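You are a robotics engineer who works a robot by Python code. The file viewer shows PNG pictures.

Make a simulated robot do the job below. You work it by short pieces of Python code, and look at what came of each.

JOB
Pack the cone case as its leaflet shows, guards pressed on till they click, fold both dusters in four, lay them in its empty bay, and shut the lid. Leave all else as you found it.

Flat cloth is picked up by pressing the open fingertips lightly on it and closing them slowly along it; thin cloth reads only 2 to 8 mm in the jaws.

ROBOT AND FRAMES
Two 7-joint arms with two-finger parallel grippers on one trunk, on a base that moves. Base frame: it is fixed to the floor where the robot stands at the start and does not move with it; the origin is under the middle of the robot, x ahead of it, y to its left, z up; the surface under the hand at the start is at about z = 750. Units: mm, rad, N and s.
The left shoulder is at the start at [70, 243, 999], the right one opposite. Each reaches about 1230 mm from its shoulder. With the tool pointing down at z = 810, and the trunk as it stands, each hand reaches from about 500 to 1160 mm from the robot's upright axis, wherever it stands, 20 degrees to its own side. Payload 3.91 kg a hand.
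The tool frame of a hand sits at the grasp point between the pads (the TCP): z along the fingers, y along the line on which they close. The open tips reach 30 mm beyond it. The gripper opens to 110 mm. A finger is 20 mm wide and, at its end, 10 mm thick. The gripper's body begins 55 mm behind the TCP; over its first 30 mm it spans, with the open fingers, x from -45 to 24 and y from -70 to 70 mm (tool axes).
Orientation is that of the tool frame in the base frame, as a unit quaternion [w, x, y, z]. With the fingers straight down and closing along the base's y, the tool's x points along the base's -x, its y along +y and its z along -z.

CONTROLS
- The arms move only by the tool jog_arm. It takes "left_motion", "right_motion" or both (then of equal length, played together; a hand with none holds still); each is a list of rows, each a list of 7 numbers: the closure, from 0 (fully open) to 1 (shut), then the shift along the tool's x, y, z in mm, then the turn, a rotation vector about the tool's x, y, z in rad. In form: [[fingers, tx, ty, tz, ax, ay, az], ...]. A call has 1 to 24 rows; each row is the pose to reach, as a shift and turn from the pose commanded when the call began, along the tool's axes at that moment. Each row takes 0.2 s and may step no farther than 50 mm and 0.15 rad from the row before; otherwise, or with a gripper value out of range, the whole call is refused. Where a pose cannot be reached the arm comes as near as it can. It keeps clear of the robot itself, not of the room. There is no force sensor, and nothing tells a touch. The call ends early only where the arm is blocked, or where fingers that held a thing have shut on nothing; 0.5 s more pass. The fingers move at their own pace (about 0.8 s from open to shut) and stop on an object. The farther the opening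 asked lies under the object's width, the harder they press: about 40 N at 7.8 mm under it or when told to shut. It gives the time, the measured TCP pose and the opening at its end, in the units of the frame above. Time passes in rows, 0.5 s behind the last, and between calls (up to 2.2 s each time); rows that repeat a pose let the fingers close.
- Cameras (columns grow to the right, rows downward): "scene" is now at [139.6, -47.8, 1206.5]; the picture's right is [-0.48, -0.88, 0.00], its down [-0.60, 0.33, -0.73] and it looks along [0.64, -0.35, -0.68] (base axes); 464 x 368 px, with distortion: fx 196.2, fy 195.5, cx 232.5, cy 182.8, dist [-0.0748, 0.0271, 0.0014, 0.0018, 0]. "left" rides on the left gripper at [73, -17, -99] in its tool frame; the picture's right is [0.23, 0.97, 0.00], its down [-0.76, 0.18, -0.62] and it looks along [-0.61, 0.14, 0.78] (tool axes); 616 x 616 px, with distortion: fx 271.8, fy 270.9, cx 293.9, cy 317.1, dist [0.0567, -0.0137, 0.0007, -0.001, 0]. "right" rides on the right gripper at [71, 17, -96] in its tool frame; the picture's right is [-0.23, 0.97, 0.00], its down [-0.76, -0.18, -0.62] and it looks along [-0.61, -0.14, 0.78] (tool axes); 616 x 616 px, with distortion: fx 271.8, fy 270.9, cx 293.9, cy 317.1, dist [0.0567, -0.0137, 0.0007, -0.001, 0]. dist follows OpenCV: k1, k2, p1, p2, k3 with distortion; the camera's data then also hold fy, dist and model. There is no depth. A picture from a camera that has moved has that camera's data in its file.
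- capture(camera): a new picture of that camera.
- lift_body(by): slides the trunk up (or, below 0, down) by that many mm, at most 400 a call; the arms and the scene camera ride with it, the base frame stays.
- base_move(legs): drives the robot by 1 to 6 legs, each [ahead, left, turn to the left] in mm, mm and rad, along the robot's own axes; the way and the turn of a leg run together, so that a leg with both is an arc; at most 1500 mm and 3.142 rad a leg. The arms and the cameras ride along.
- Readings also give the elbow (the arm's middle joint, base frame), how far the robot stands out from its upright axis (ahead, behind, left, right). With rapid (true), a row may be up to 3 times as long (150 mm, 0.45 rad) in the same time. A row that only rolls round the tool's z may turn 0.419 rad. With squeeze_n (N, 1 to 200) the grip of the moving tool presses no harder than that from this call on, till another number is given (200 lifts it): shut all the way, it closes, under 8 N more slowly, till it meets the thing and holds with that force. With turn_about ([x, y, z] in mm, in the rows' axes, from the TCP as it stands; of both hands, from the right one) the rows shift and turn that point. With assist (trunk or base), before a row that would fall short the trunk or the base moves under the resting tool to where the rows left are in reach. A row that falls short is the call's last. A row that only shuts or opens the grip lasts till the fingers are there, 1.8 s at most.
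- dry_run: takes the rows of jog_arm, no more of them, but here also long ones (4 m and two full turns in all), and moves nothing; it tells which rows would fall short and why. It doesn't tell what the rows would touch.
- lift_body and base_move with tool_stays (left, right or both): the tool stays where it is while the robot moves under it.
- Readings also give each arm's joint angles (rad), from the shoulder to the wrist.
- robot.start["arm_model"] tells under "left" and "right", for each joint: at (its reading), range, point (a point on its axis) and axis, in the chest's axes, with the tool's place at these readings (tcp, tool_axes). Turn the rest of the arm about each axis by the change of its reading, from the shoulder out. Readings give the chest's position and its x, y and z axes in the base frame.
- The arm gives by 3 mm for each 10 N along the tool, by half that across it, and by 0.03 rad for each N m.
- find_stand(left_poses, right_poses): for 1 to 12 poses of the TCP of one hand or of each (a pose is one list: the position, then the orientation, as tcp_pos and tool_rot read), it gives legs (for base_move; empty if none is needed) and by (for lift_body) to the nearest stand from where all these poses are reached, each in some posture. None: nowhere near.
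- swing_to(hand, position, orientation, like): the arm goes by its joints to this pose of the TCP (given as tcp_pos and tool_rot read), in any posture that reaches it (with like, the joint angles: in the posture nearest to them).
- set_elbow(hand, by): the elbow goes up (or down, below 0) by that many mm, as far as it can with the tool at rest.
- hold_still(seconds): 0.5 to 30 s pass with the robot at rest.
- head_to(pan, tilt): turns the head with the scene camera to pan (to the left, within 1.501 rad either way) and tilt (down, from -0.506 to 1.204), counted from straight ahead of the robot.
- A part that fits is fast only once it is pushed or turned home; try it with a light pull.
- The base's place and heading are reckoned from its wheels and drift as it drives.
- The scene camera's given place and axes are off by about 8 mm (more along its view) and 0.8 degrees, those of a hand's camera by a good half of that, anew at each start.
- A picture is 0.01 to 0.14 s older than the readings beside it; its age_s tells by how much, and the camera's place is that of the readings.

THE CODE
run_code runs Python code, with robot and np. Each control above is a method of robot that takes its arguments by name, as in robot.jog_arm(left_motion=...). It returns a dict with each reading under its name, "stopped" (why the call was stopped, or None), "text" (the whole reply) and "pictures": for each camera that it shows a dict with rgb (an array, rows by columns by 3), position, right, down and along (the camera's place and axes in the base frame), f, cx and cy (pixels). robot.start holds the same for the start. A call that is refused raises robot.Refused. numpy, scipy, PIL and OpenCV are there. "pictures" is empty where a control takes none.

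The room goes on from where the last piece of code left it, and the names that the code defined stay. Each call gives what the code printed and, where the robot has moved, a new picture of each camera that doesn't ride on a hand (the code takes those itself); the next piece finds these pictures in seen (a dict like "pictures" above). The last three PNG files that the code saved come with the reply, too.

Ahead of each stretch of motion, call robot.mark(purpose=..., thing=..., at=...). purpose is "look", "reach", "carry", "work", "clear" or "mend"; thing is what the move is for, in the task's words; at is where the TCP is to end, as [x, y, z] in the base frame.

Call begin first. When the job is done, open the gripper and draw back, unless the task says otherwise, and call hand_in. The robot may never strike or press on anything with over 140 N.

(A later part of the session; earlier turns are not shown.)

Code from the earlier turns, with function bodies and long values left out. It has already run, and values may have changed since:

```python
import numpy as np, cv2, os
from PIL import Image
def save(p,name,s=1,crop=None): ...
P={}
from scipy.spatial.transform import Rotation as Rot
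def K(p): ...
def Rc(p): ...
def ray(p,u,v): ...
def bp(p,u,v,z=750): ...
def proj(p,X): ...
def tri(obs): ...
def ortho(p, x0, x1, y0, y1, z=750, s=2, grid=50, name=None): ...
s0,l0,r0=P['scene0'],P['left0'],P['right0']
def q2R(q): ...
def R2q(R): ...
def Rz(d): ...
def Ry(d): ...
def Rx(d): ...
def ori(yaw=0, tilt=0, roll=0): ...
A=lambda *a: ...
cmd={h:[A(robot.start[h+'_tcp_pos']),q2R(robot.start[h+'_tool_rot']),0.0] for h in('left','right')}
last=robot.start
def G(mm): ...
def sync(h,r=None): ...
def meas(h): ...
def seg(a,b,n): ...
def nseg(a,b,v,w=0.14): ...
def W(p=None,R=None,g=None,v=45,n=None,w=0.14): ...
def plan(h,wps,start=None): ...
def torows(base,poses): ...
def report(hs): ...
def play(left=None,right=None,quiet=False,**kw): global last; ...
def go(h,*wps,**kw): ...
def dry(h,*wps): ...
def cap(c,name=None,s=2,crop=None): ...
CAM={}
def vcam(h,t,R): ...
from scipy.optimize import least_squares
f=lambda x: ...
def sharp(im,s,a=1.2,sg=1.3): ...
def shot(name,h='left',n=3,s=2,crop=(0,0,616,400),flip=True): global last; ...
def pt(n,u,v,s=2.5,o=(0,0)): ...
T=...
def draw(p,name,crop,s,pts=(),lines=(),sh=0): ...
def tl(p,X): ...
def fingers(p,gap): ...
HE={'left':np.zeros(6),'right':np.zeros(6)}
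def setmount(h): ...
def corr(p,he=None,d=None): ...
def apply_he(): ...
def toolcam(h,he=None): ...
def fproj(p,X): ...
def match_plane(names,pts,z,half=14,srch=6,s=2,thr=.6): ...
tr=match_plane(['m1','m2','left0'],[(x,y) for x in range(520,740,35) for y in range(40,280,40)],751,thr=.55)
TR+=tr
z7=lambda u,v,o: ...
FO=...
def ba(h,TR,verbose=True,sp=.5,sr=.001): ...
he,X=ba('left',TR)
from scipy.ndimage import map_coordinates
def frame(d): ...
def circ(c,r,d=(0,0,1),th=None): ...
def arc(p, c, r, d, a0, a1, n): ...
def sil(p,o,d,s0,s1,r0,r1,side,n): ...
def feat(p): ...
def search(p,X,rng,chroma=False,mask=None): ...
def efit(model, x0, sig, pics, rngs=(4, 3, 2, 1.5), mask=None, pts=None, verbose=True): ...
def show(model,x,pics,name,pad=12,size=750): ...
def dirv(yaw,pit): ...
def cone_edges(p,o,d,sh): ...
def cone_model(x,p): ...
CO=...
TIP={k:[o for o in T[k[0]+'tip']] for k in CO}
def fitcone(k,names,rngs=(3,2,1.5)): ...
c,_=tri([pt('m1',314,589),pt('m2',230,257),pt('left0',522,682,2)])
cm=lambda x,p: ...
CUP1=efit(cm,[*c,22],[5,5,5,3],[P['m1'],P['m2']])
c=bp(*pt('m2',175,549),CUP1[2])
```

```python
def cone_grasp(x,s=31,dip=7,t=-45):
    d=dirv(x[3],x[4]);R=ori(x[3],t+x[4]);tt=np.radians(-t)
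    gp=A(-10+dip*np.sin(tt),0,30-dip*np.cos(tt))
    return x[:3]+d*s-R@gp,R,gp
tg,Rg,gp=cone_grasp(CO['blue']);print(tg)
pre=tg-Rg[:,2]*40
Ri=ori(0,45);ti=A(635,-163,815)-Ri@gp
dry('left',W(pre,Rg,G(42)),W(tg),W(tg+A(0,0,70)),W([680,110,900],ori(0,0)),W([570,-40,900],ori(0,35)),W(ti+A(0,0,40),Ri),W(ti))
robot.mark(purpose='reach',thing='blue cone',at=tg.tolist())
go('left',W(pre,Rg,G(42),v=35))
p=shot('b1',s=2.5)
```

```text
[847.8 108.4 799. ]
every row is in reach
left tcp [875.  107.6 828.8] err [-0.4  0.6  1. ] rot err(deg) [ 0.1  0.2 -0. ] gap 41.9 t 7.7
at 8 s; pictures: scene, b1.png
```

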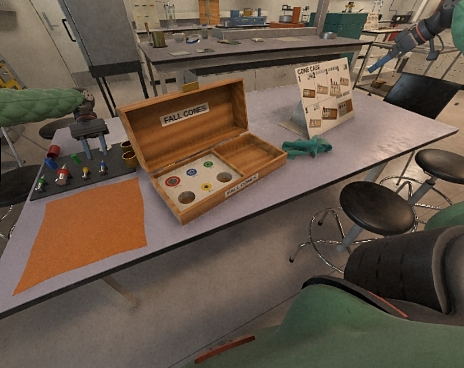

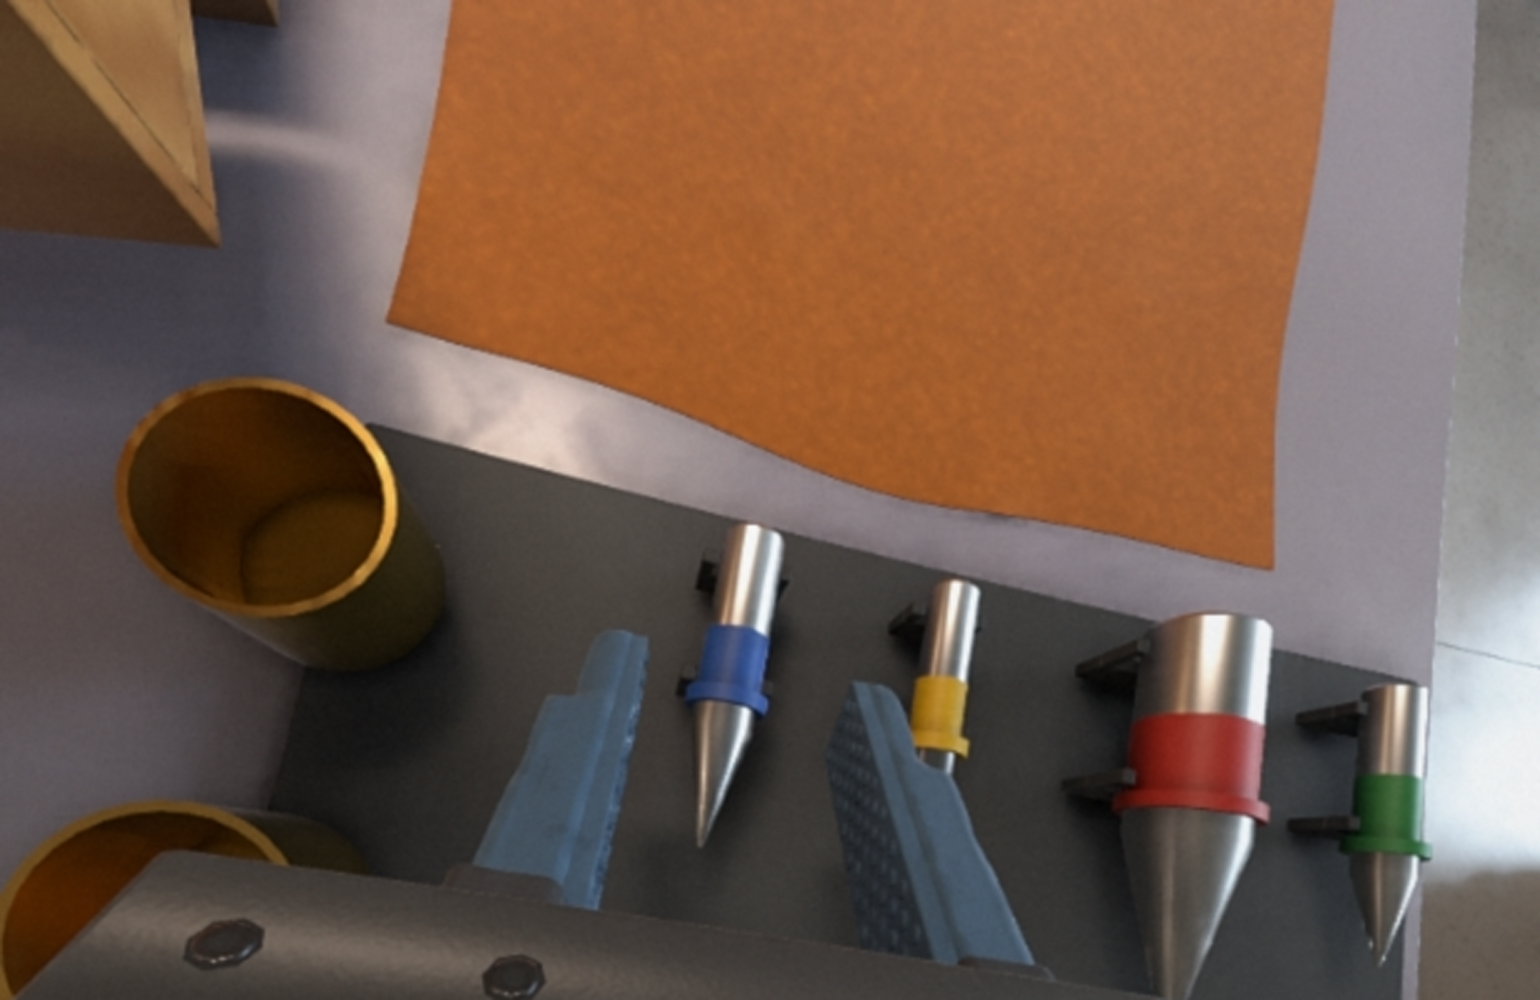

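```python
apply_he();p=P['b1']
draw(p,'a.png',(220,195,400,350),8,lines=fingers(p,41.9)+[X for X,c in cone_model(CO['blue'],p)],sh=.6)
q=dict(p);q['rgb']=(255*(p['rgb']/255.)**.55).astype('u1')
draw(q,'b.png',(415,235,585,395),8,sh=.6)
q=dict(P['m2']);q['rgb']=(255*(q['rgb']/255.)**.55).astype('u1')
draw(q,'c.png',(325,155,455,295),9,sh=.6);
```

```text
at 8 s; pictures: a.png, b.png, c.png
```

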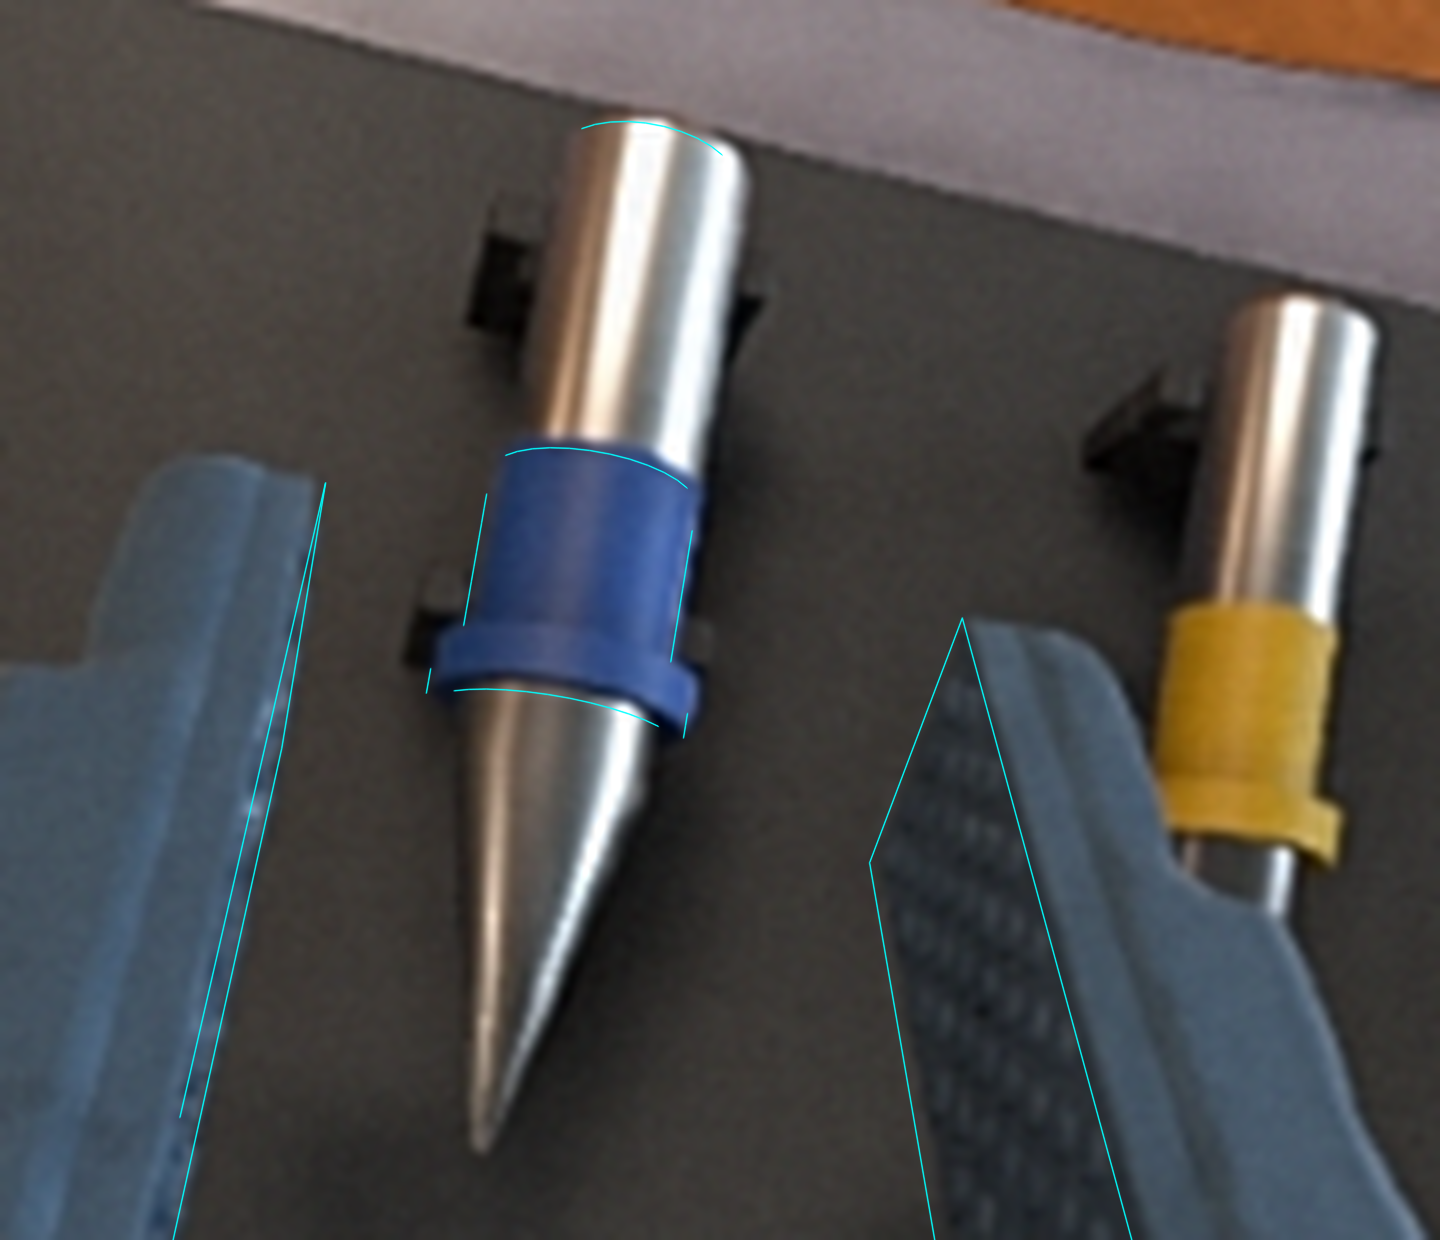

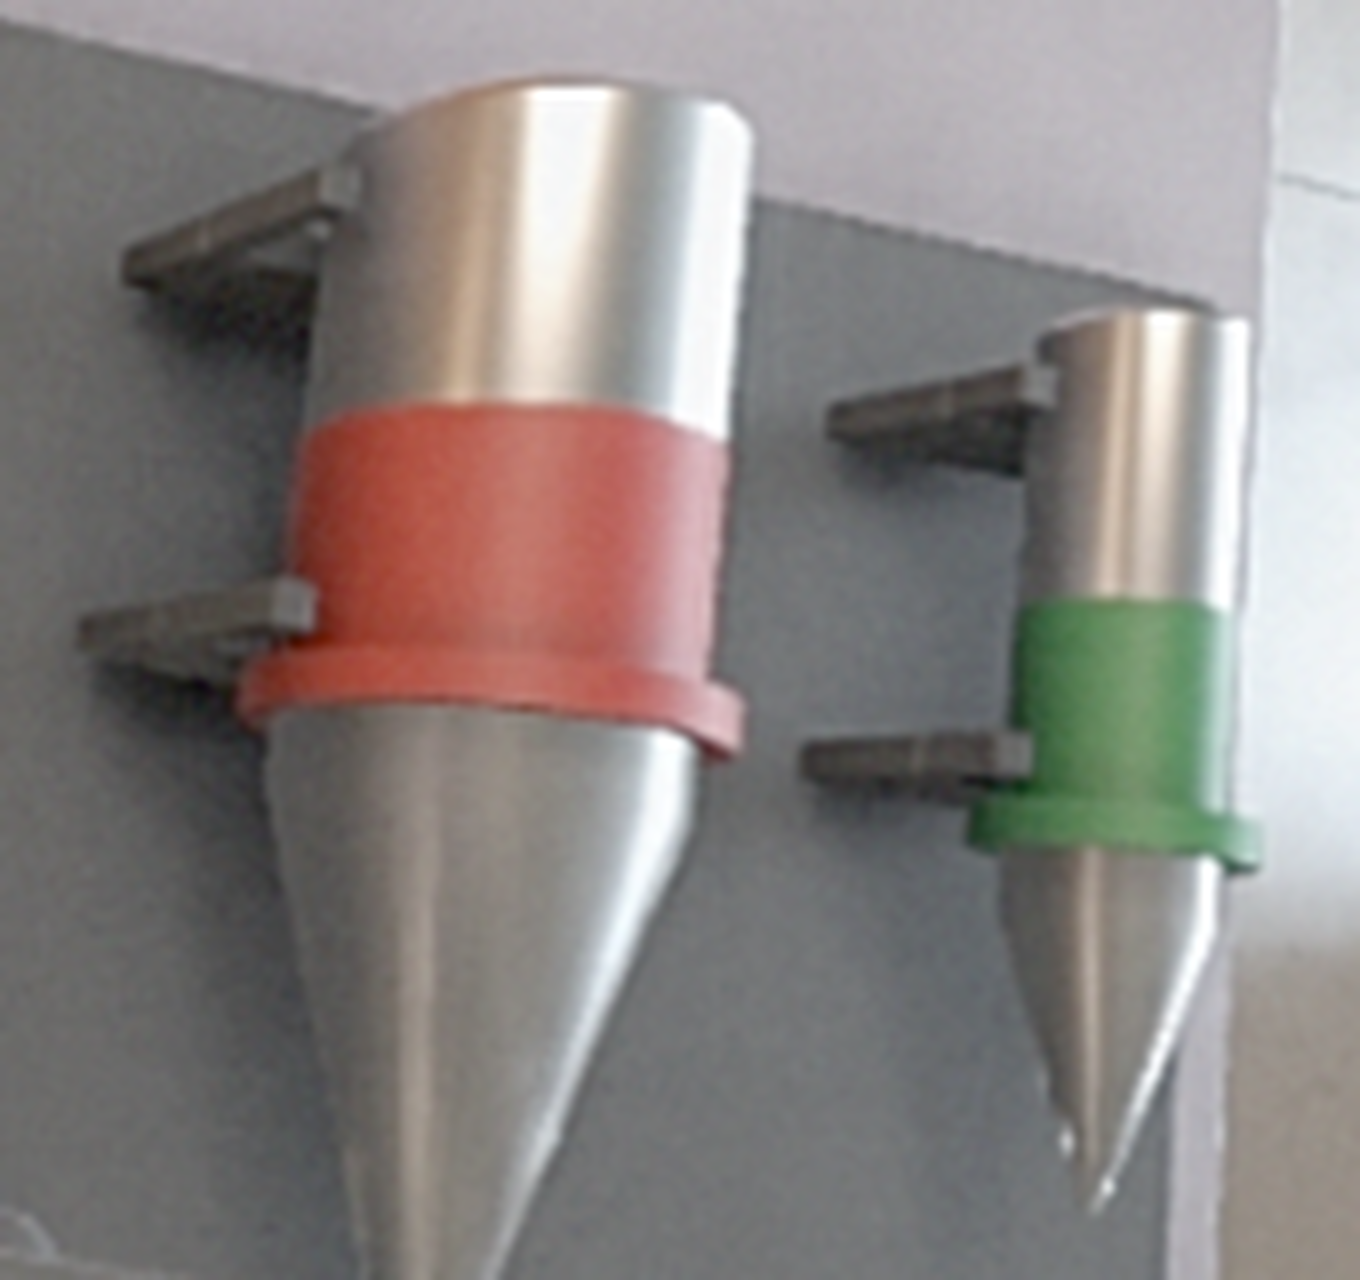

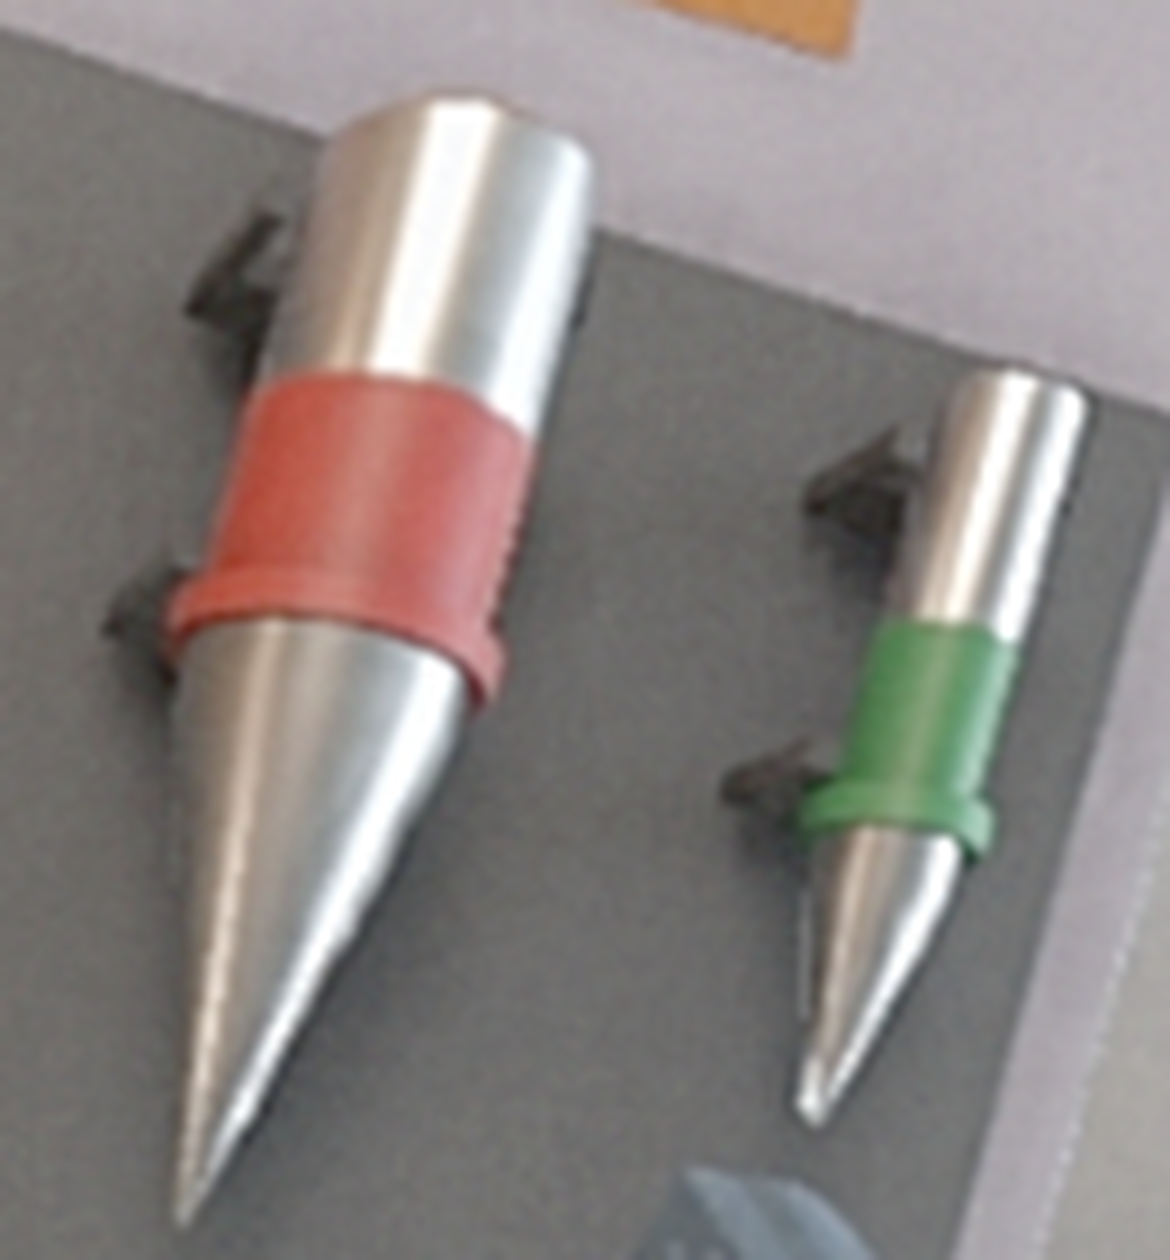

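```python
zz=lambda n,u,v,s,o:(n,(u+.5)/s-.5+o[0],(v+.5)/s-.5+o[1])
o=(220,195)
FO['left']+= [(41.9,-1,1,zz('',316,478,8,o)[1:]),(41.9,1,1,zz('',964,619,8,o)[1:]),(41.9,1,-1,zz('',872,860,8,o)[1:])]
TR[0].append(zz('b1',481,1152,8,o));TR[3].append(zz('b1',1095,1215,8,(415,235)))
TR[4].append(('b1',*pt('b1',387,321)[1:]));TR[5].append(('b1',*pt('b1',1273,570)[1:]))
TR=TR[:len(T)]+match_plane(['m2','m1','b1','left0'],[(x,y) for x in range(520,745,35) for y in range(40,280,45)],749,thr=.55)
he,X=ba('left',TR);HE['left']=he;apply_he()
for k,x in zip(T,X): print(k,x)
print(X[len(T):,2])
TIP['blue'].append((P['b1'],*TR[0][-1][1:]));TIP['green'].append((P['b1'],*TR[3][-1][1:]))
for k in ['blue','yellow','red']: CO[k]=fitcone(k,['m1','m2','b1'])
CO['green']=fitcone('green',['m2','b1'])
for k,uvs in(('red',[(295,602),(340,187)]),('green',[(1014,750),(1040,382)])):
    x=CO[k];d=dirv(x[3],0);lat=np.cross([0,0,1],d)
    for u,v in uvs:
        r=ray(P['b1'],*zz('',u,v,8,(415,235))[1:]);o0=P['b1']['position'];t=((x[:3]-o0)@lat-(x[6]+1.7))/(r@lat);Q=o0+r*t
        print(k,'post s',(Q-x[:3])@d,'dz',Q[2]-x[2])
show(cone_model,CO['blue'],[P['m2'],P['b1']],'a.png');show(cone_model,CO['red'],[P['m2'],P['b1']],'b.png')
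```

```text
he [-1.82, -0.14, 2.1] [0.66, -0.03, 0.08] sd [0.35, 0.39, 0.6] [0.14, 0.12, 0.09] fp [-0.21, 0.36, -0.06] rms 0.43101192691574586
b1 [0.  0.3 0.1] [-0.07, 0.0, 0.04]
left0 [0.2 0.  0. ] [-0.0, 0.0, -0.02]
m1 [-0.2 -0.3  0. ] [0.03, 0.0, 0.01]
m2 [-0.1 -0.  -0.4] [0.06, 0.01, -0.05]
btip [885.8 106.7 778.9]
ytip [870.2 165.3 777.7]
rtip [921.5 231.9 785.2]
gtip [895.7 303.  776.9]
c1 [747.8   4.1 750.5]
c2 [767.2 293.9 749.9]
mat1 [781.6   6.2 756. ]
mat2 [801.4 341.3 756.5]
gg [948.2 202.3 793.4]
[749.7 750.1 750.1 750.  749.9 750.5 750.1 750.1 750.  749.9 749.9 750.7
 750.2 750.2 750.1 750.  749.9 750.5 750.4 750.3 750.4 750.3 750.3]
fit [802.73, 111.34, 777.61, -3.2, 0.97, 6.94, 8.23, 10.6, 27.64, 43.97, 47.8, 83.14] n 198 rms 0.70
fit [806.0, 168.79, 775.69, -3.2, 1.63, 5.74, 6.73, 9.04, 27.65, 44.01, 47.87, 64.7] n 192 rms 0.78
fit [809.99, 238.5, 783.75, -3.43, 0.6, 13.14, 14.67, 16.94, 27.9, 47.96, 53.07, 112.17] n 178 rms 0.77
fit [813.97, 309.28, 774.02, -3.99, 1.58, 6.54, 7.14, 9.25, 26.69, 44.01, 49.85, 81.84] n 112 rms 0.83
red post s 43.28628806179975 dz -0.9563414241489454
red post s 6.351387260730363 dz -1.349247017434891
green post s 41.014888111197116 dz 0.35560934322040794
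green post s 5.756841356533073 dz -0.021015734869820335
at 8 s; pictures: a.png, b.png
```

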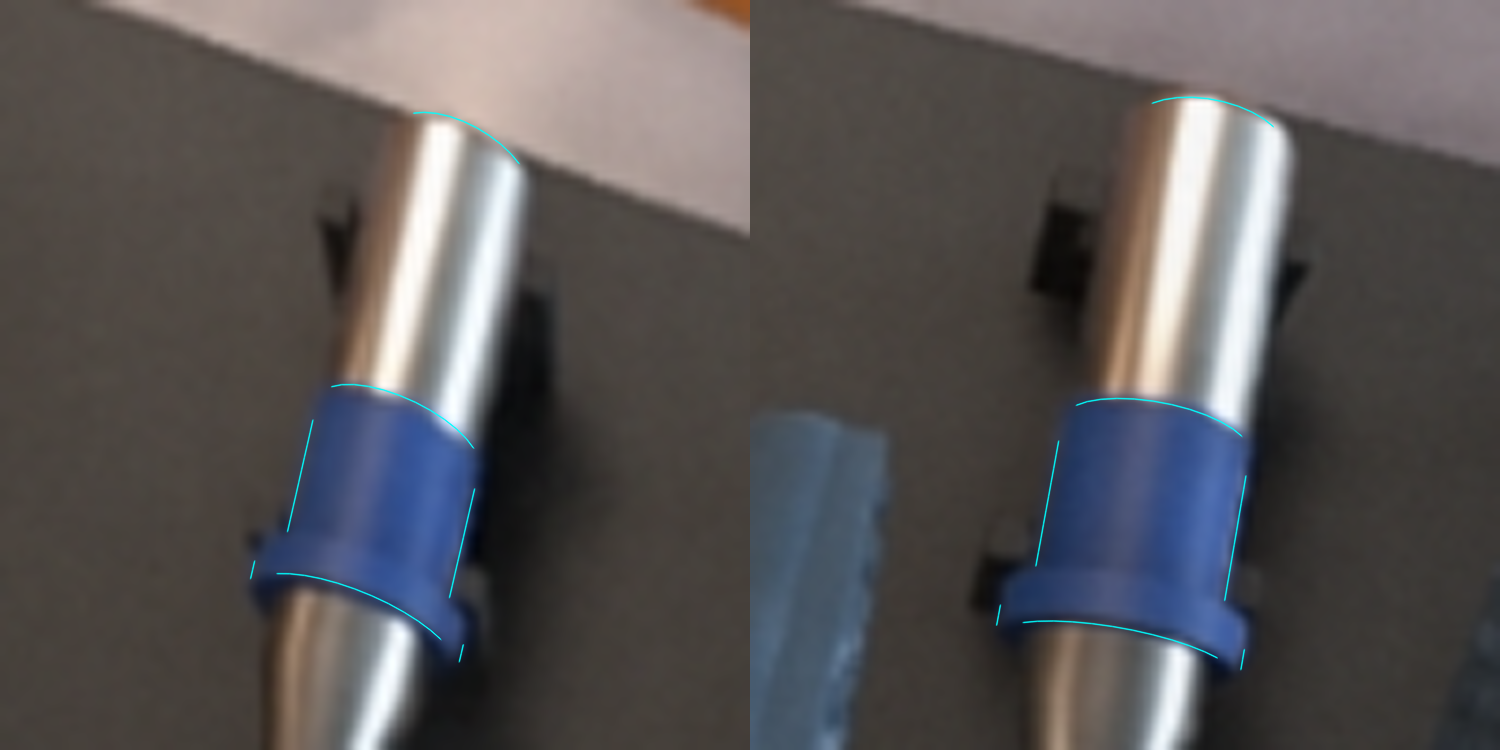

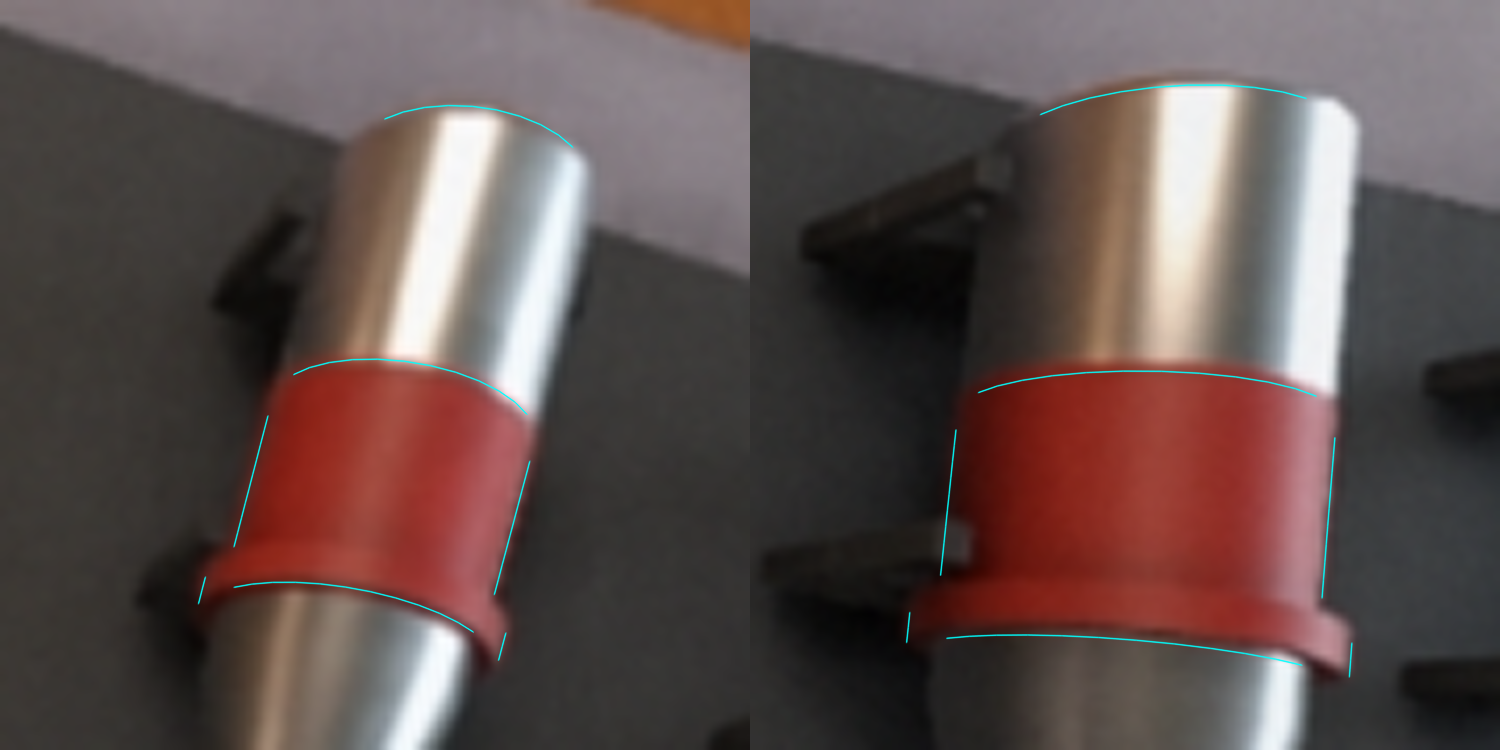

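```python
def toolpose(p):
    h=p['hand'];corr(p);R=p['Rc0']@CAM[h][1].T;return p['pos0']-R@CAM[h][0],R
def rebase(p):
    h=p['hand'];cmd[h][0],cmd[h][1]=toolpose(p)
_shot=shot
def shot(name,h='left',**k):
    p=_shot(name,h,**k);p.update(corr(p));return p
setmount('left');rebase(P['b1'])
tg,Rg,gp=cone_grasp(CO['blue'],29.3,6.5);print(tg)
go('left',W(tg,Rg,G(32),v=15))
p=shot('b2',s=0)
x=CO['blue']=efit(cone_model,CO['blue'],[1,1,.5,.5,.3,.01,.1,.1,.1,.01,.1,.01],[P['b1'],p],(2,1.5))
t,R=toolpose(p);print('want',cone_grasp(x,29.3,6.5)[0],'is',t)
draw(p,'a.png',(220,195,400,350),8,lines=fingers(p,last['left_finger_gap'])+[X for X,c in cone_model(x,p)],sh=.6);
```

```text
[845.7 108.9 800.1]
left tcp [845.  109.  799.8] err [-0.7  0.1 -0.3] rot err(deg) [-0.1 -0.3  0. ] gap 32.2 t 8.7
fit [802.24, 111.33, 777.04, -3.11, 0.77, 6.94, 8.26, 10.63, 27.61, 43.97, 47.86, 83.14] n 106 rms 0.80
want [845.3 109.  799.4] is [844.9 108.8 799.9]
at 9 s; pictures: scene, a.png
```

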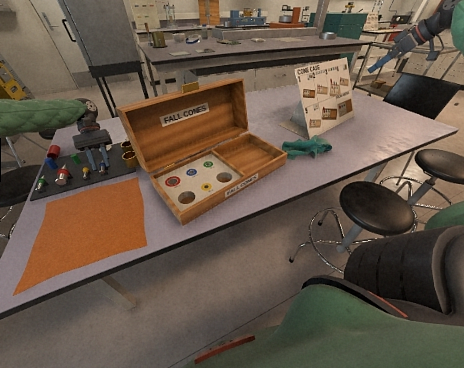

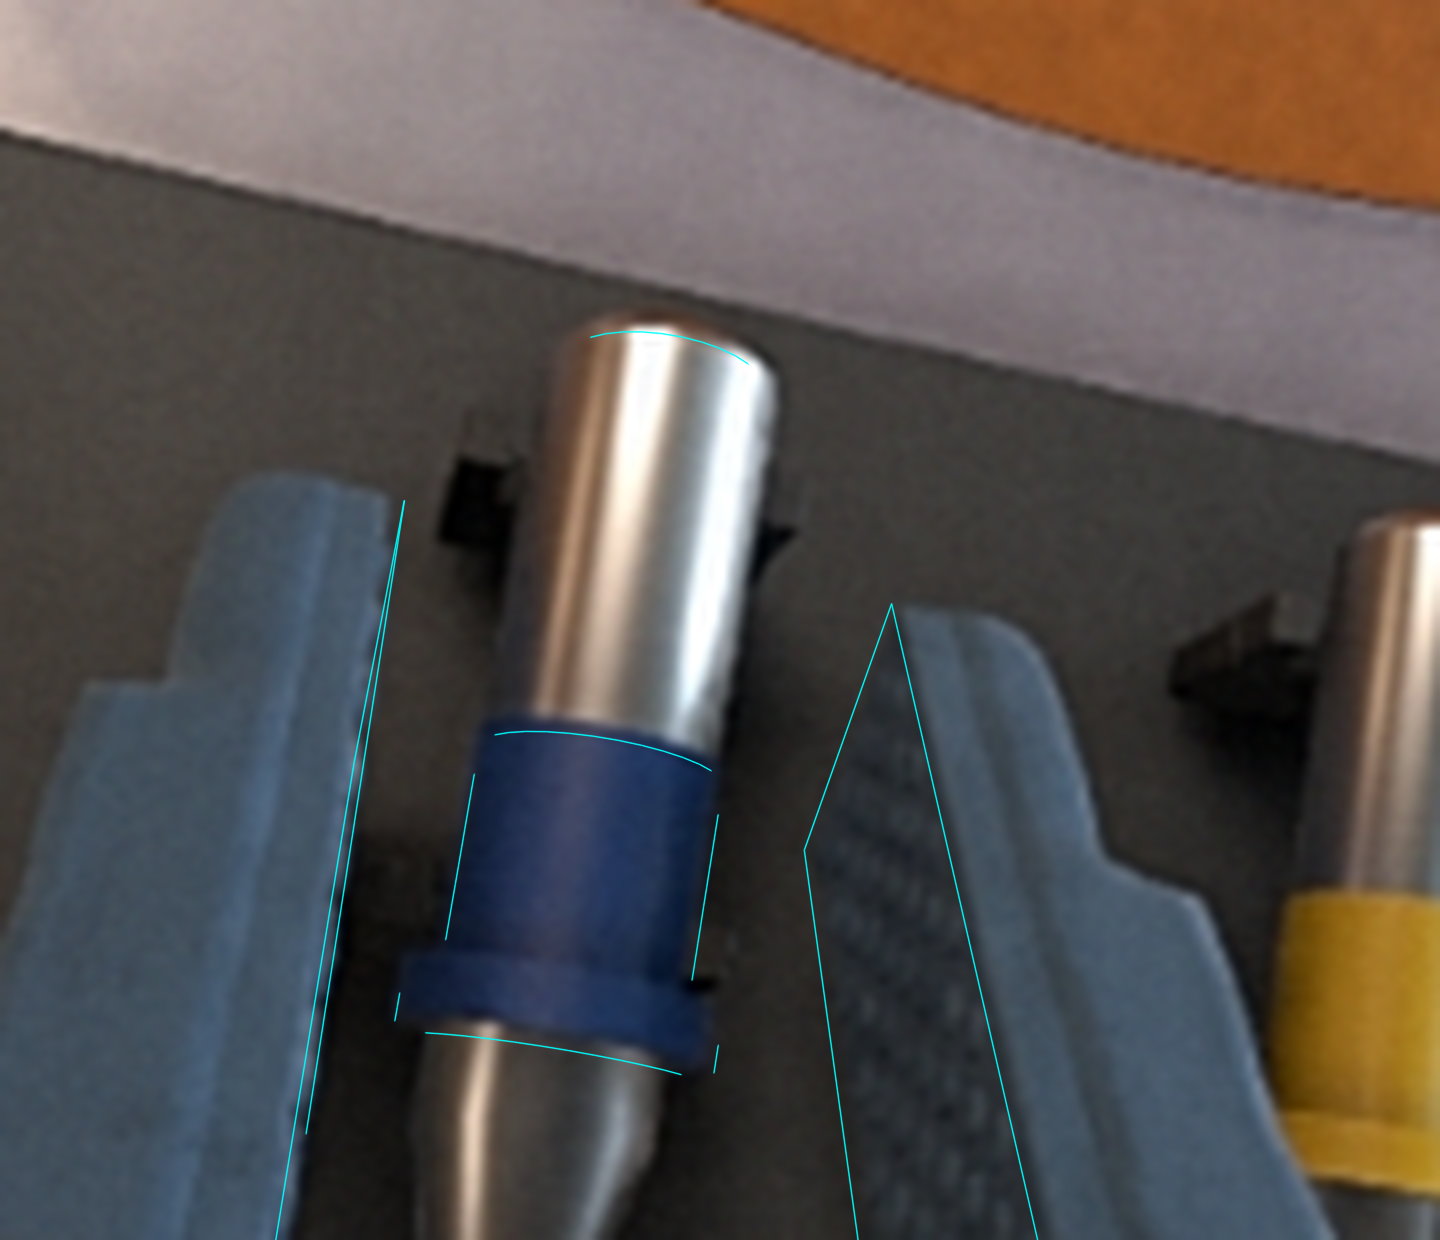

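```python
go('left',W(g=1.0,n=1),W(n=1))
robot.mark(purpose='carry',thing='blue cone',at=[620,-163,830])
go('left',W(cmd['left'][0]+A(0,0,12),n=2),W(cmd['left'][0]+A(-10,0,70),n=2))
p=shot('b3',s=0)
a=draw(P['b2'],None,(250,220,350,350),8,sh=.6);b=draw(p,None,(250,220,350,350),8,sh=.6)
Image.fromarray(np.hstack([a,b])).save('a.png')
```

```text
left tcp [845.6 108.7 799.1] err [-0.1 -0.2 -1. ] rot err(deg) [-0.2 -0.1 -0.1] gap 14.5 t 9.4
left tcp [835.  109.3 869.8] err [-0.7  0.4 -0.3] rot err(deg) [-0.2 -0.1 -0.1] gap 14.5 t 10.7
at 11 s; pictures: scene, a.png
```

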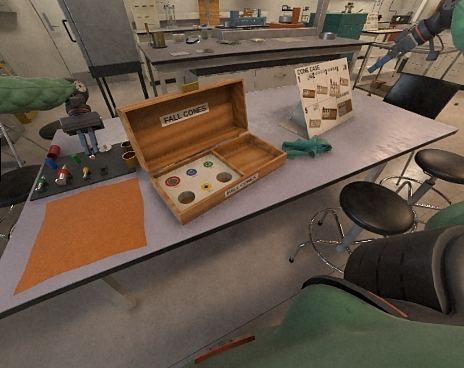

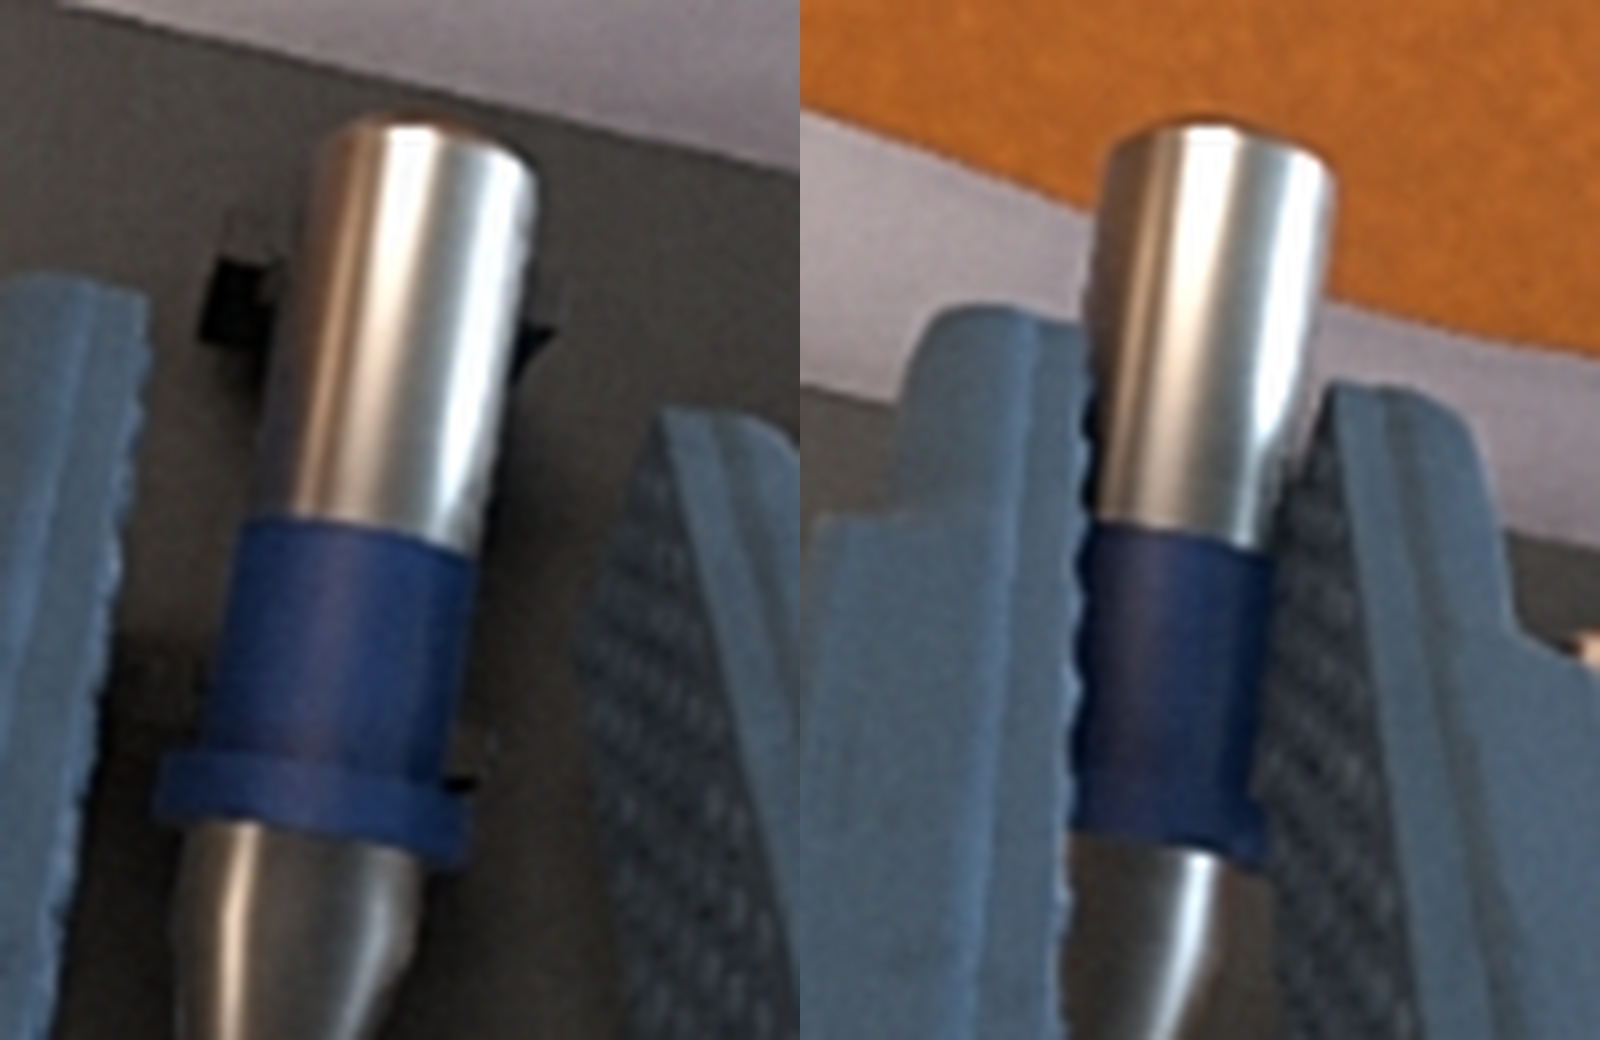

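```python
def smooth(h,wps,v=45,w=0.14,rad=.35):
    # polyline with rounded corners, evenly sampled
    pts=[cmd[h]]
    for q in wps:
        c=pts[-1];pts.append([c[0] if q['p'] is None else A(q['p']),c[1] if q['R'] is None else q['R'],c[2] if q['g'] is None else q['g']])
    def mix(a,b,t): return [a[0]+(b[0]-a[0])*t,a[1]@Rot.from_rotvec(Rot.from_matrix(a[1].T@b[1]).as_rotvec()*t).as_matrix(),a[2]+(b[2]-a[2])*t]
    fine=[pts[0]]
    for i in range(1,len(pts)-1):
        a=mix(pts[i],pts[i-1],rad);b=mix(pts[i],pts[i+1],rad)
        fine+=seg(fine[-1],a,20)
        fine+=[mix(mix(a,pts[i],t),mix(pts[i],b,t),t) for t in np.linspace(0,1,21)[1:]]
    fine+=seg(fine[-1],pts[-1],30)
    c=np.r_[0,np.cumsum([max(np.linalg.norm(b[0]-a[0])/v,Rot.from_matrix(a[1].T@b[1]).magnitude()/w,1e-6) for a,b in zip(fine,fine[1:])])]
    n=int(np.ceil(c[-1]+.8));ws=np.ones(n);ws[0]=.6;ws[-1]=.6;s=np.cumsum(ws)/ws.sum()*c[-1]
    out=[]
    for t in s:
        i=min(np.searchsorted(c,t),len(c)-1);out.append(mix(fine[i-1],fine[i],min(1,(t-c[i-1])/(c[i]-c[i-1]))))
    return out
def flow(h,*wps,v=45,w=.14,rad=.35,**kw): return play(**{h:smooth(h,wps,v,w,rad)},**kw)
flow('left',W([680,105,900],ori(0,-5)),W([600,-40,905],ori(0,22)),W([600,-135,900],ori(0,30)))
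p=shot('b4',s=2.5)
```

```text
left tcp [ 599.  -134.   899.9] err [-1.   1.  -0.1] rot err(deg) [-0.4 -0.1  0. ] gap 14.8 t 13.7
at 14 s; pictures: scene, b4.png
```

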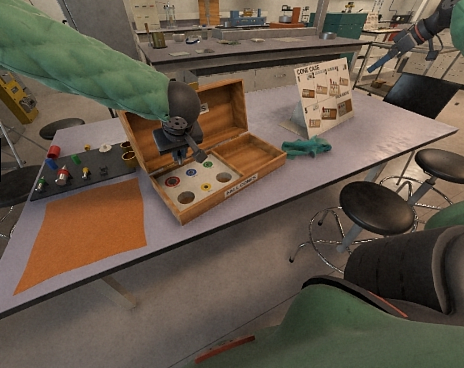

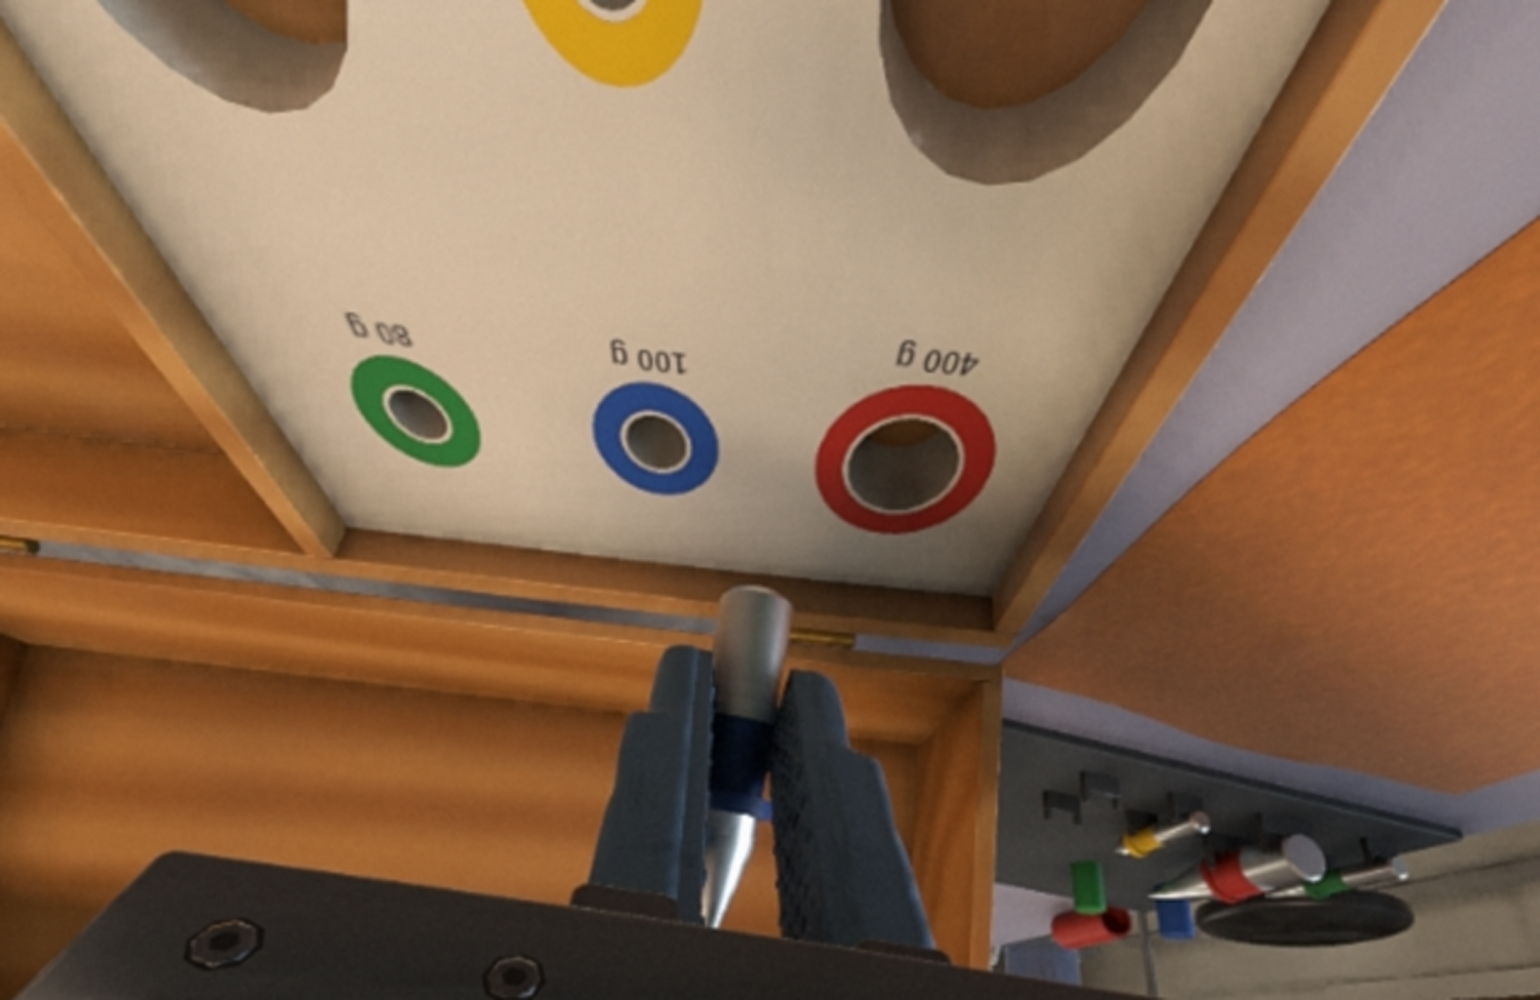

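```python
ringm=lambda x,p:[(circ(x[:3],x[3]),True),(circ(x[:3],x[4]),True)]
SK={'red':[622.5,-95.5,788,24,16],'blue':[635,-163,788,17.7,9.8],'green':[647,-228.5,788,17,9]}
for k,(a,b) in {'red':((359,288),(905,460)),'blue':((192,278),(656,439)),'green':((23,266),(416,412))}.items():
    c,e=tri([pt('left0',*a,2),pt('b4',*b)]);print(k,c,e)
    SK[k]=efit(ringm,[*c,*SK[k][3:]],[5,5,5,1,1],[P['left0'],P['b4']],(2.5,2,1.5))
show(ringm,SK['blue'],[P['left0'],P['b4']],'b.png',size=600)
a=draw(P['b3'],None,(260,220,340,370),8,sh=.6);b=draw(P['b4'],None,(260,220,340,370),8,sh=.6)
Image.fromarray(np.hstack([a,b])).save('a.png')
```

```text
red [621.1 -96.8 784.2] [0.4, 0.4]
fit [622.97, -96.64, 784.82, 24.12, 16.41] n 201 rms 0.45
blue [ 634.9 -165.3  784.5] [0.4, 0.4]
fit [635.56, -165.1, 784.98, 17.69, 10.1] n 201 rms 0.61
green [ 647.8 -232.4  784.1] [0.3, 0.3]
fit [648.04, -231.72, 784.84, 16.62, 9.08] n 175 rms 0.72
at 14 s; pictures: b.png, a.png
```

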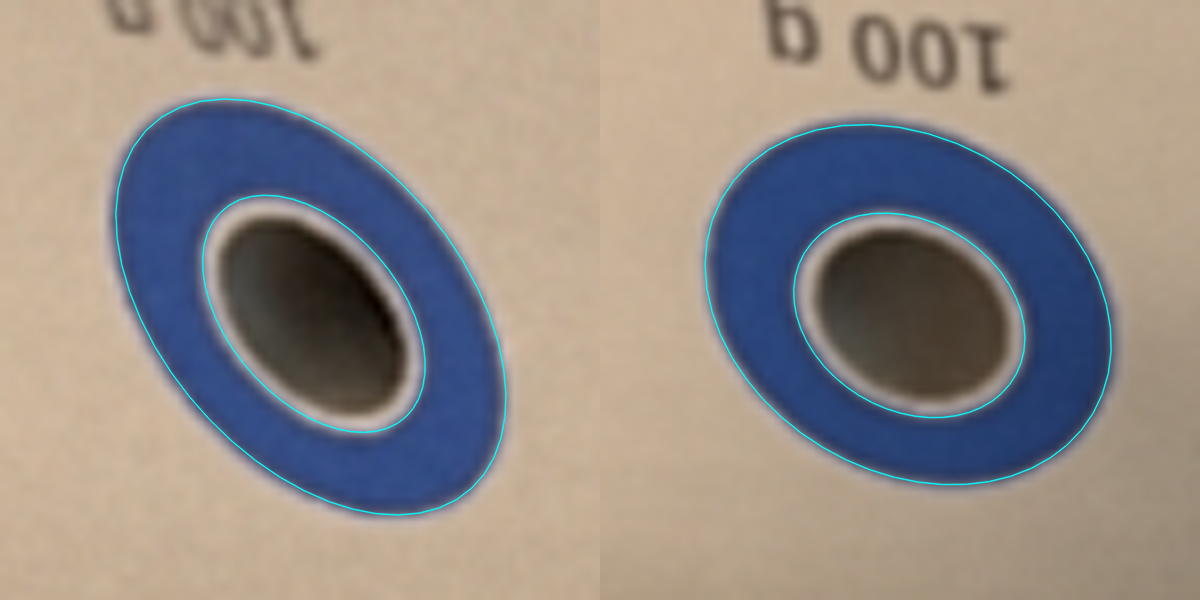

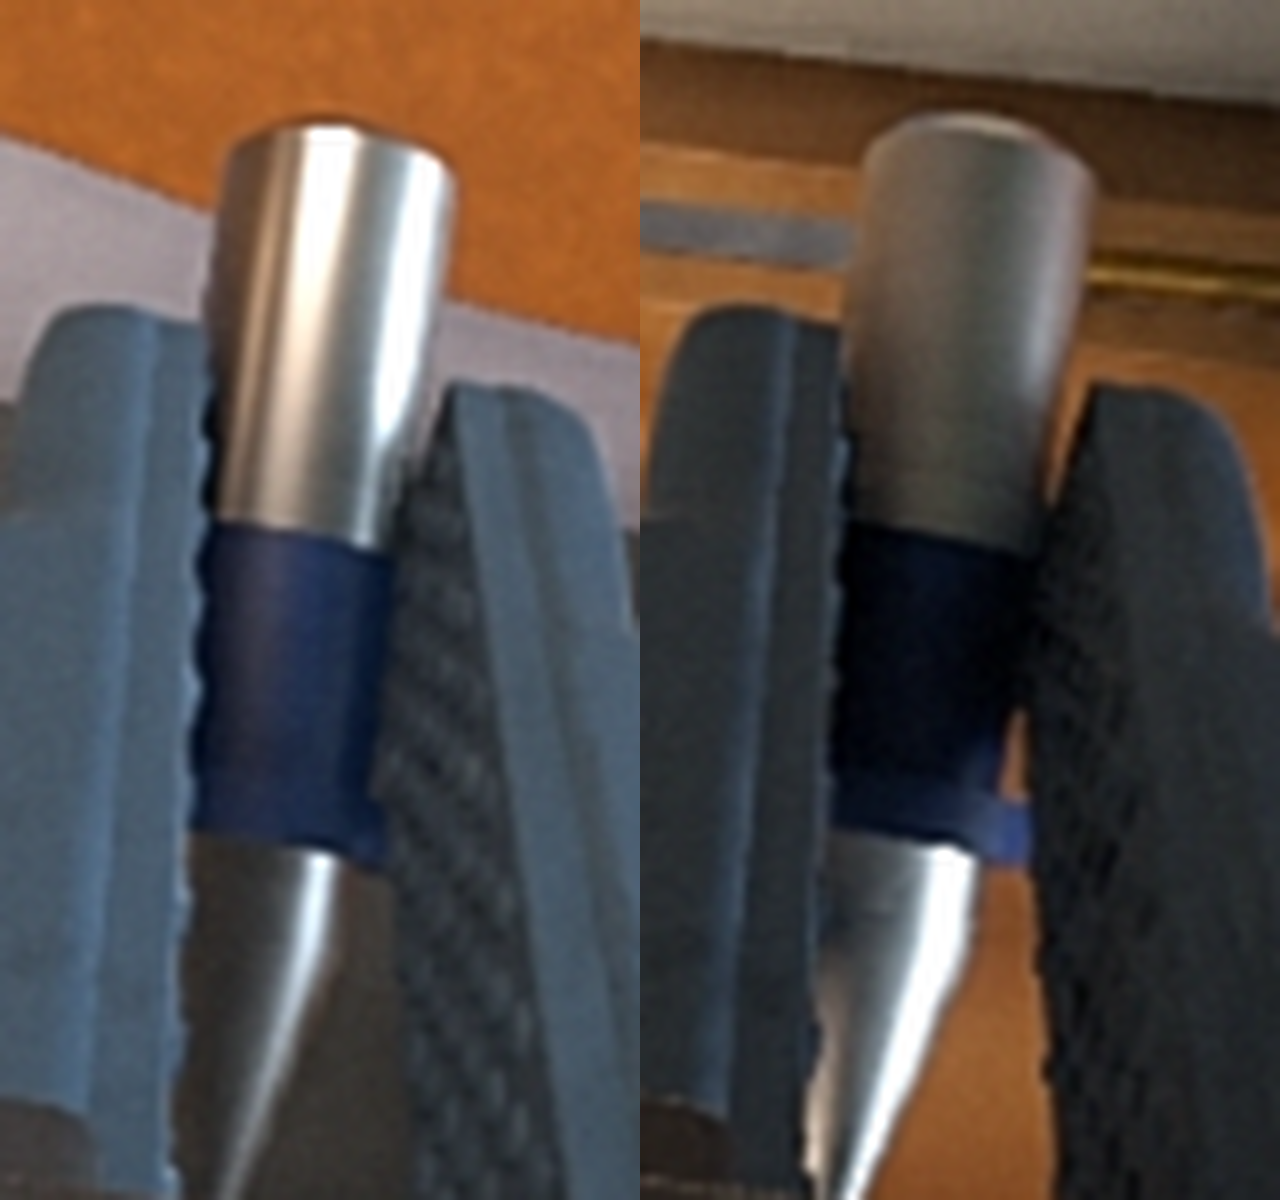

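```python
r0['tcp'],r0['R'],r0['hand'],r0['name']=A(robot.start['right_tcp_pos']),q2R(robot.start['right_tool_rot']),'right','right0'
pl=P['leaf'];pl['tcp'],pl['R']=meas('right');pl['hand']='right';pl['name']='leaf'
setmount('right');print(CAM['right'][0])
pts=A([[623,-97,785],[635,-165,785],[648,-232,785],[548,-181,785],[623,-97,910],[648,-232,870]])
for t,R in [([612,-365,900],ori(88,66)),([612,-365,895],ori(95,62))]:
    v=vcam('right',t,R);print(v['position'],proj(v,pts).round().tolist())
dry('right',W([540,-720,1030],ori(50,48)),W([570,-480,950],ori(80,60)),W([612,-365,895],ori(92,62)))
```

```text
[ 71.   16.3 -95.4]
[ 591.7 -480.4  873.9] [[294.0, 176.0], [275.0, 164.0], [243.0, 145.0], [361.0, 134.0], [312.0, 273.0], [268.0, 251.0]]
[ 606.1 -483.6  877.1] [[274.0, 203.0], [258.0, 190.0], [230.0, 170.0], [339.0, 166.0], [293.0, 294.0], [253.0, 270.0]]
every row is in reach
at 14 s; pictures: scene
```

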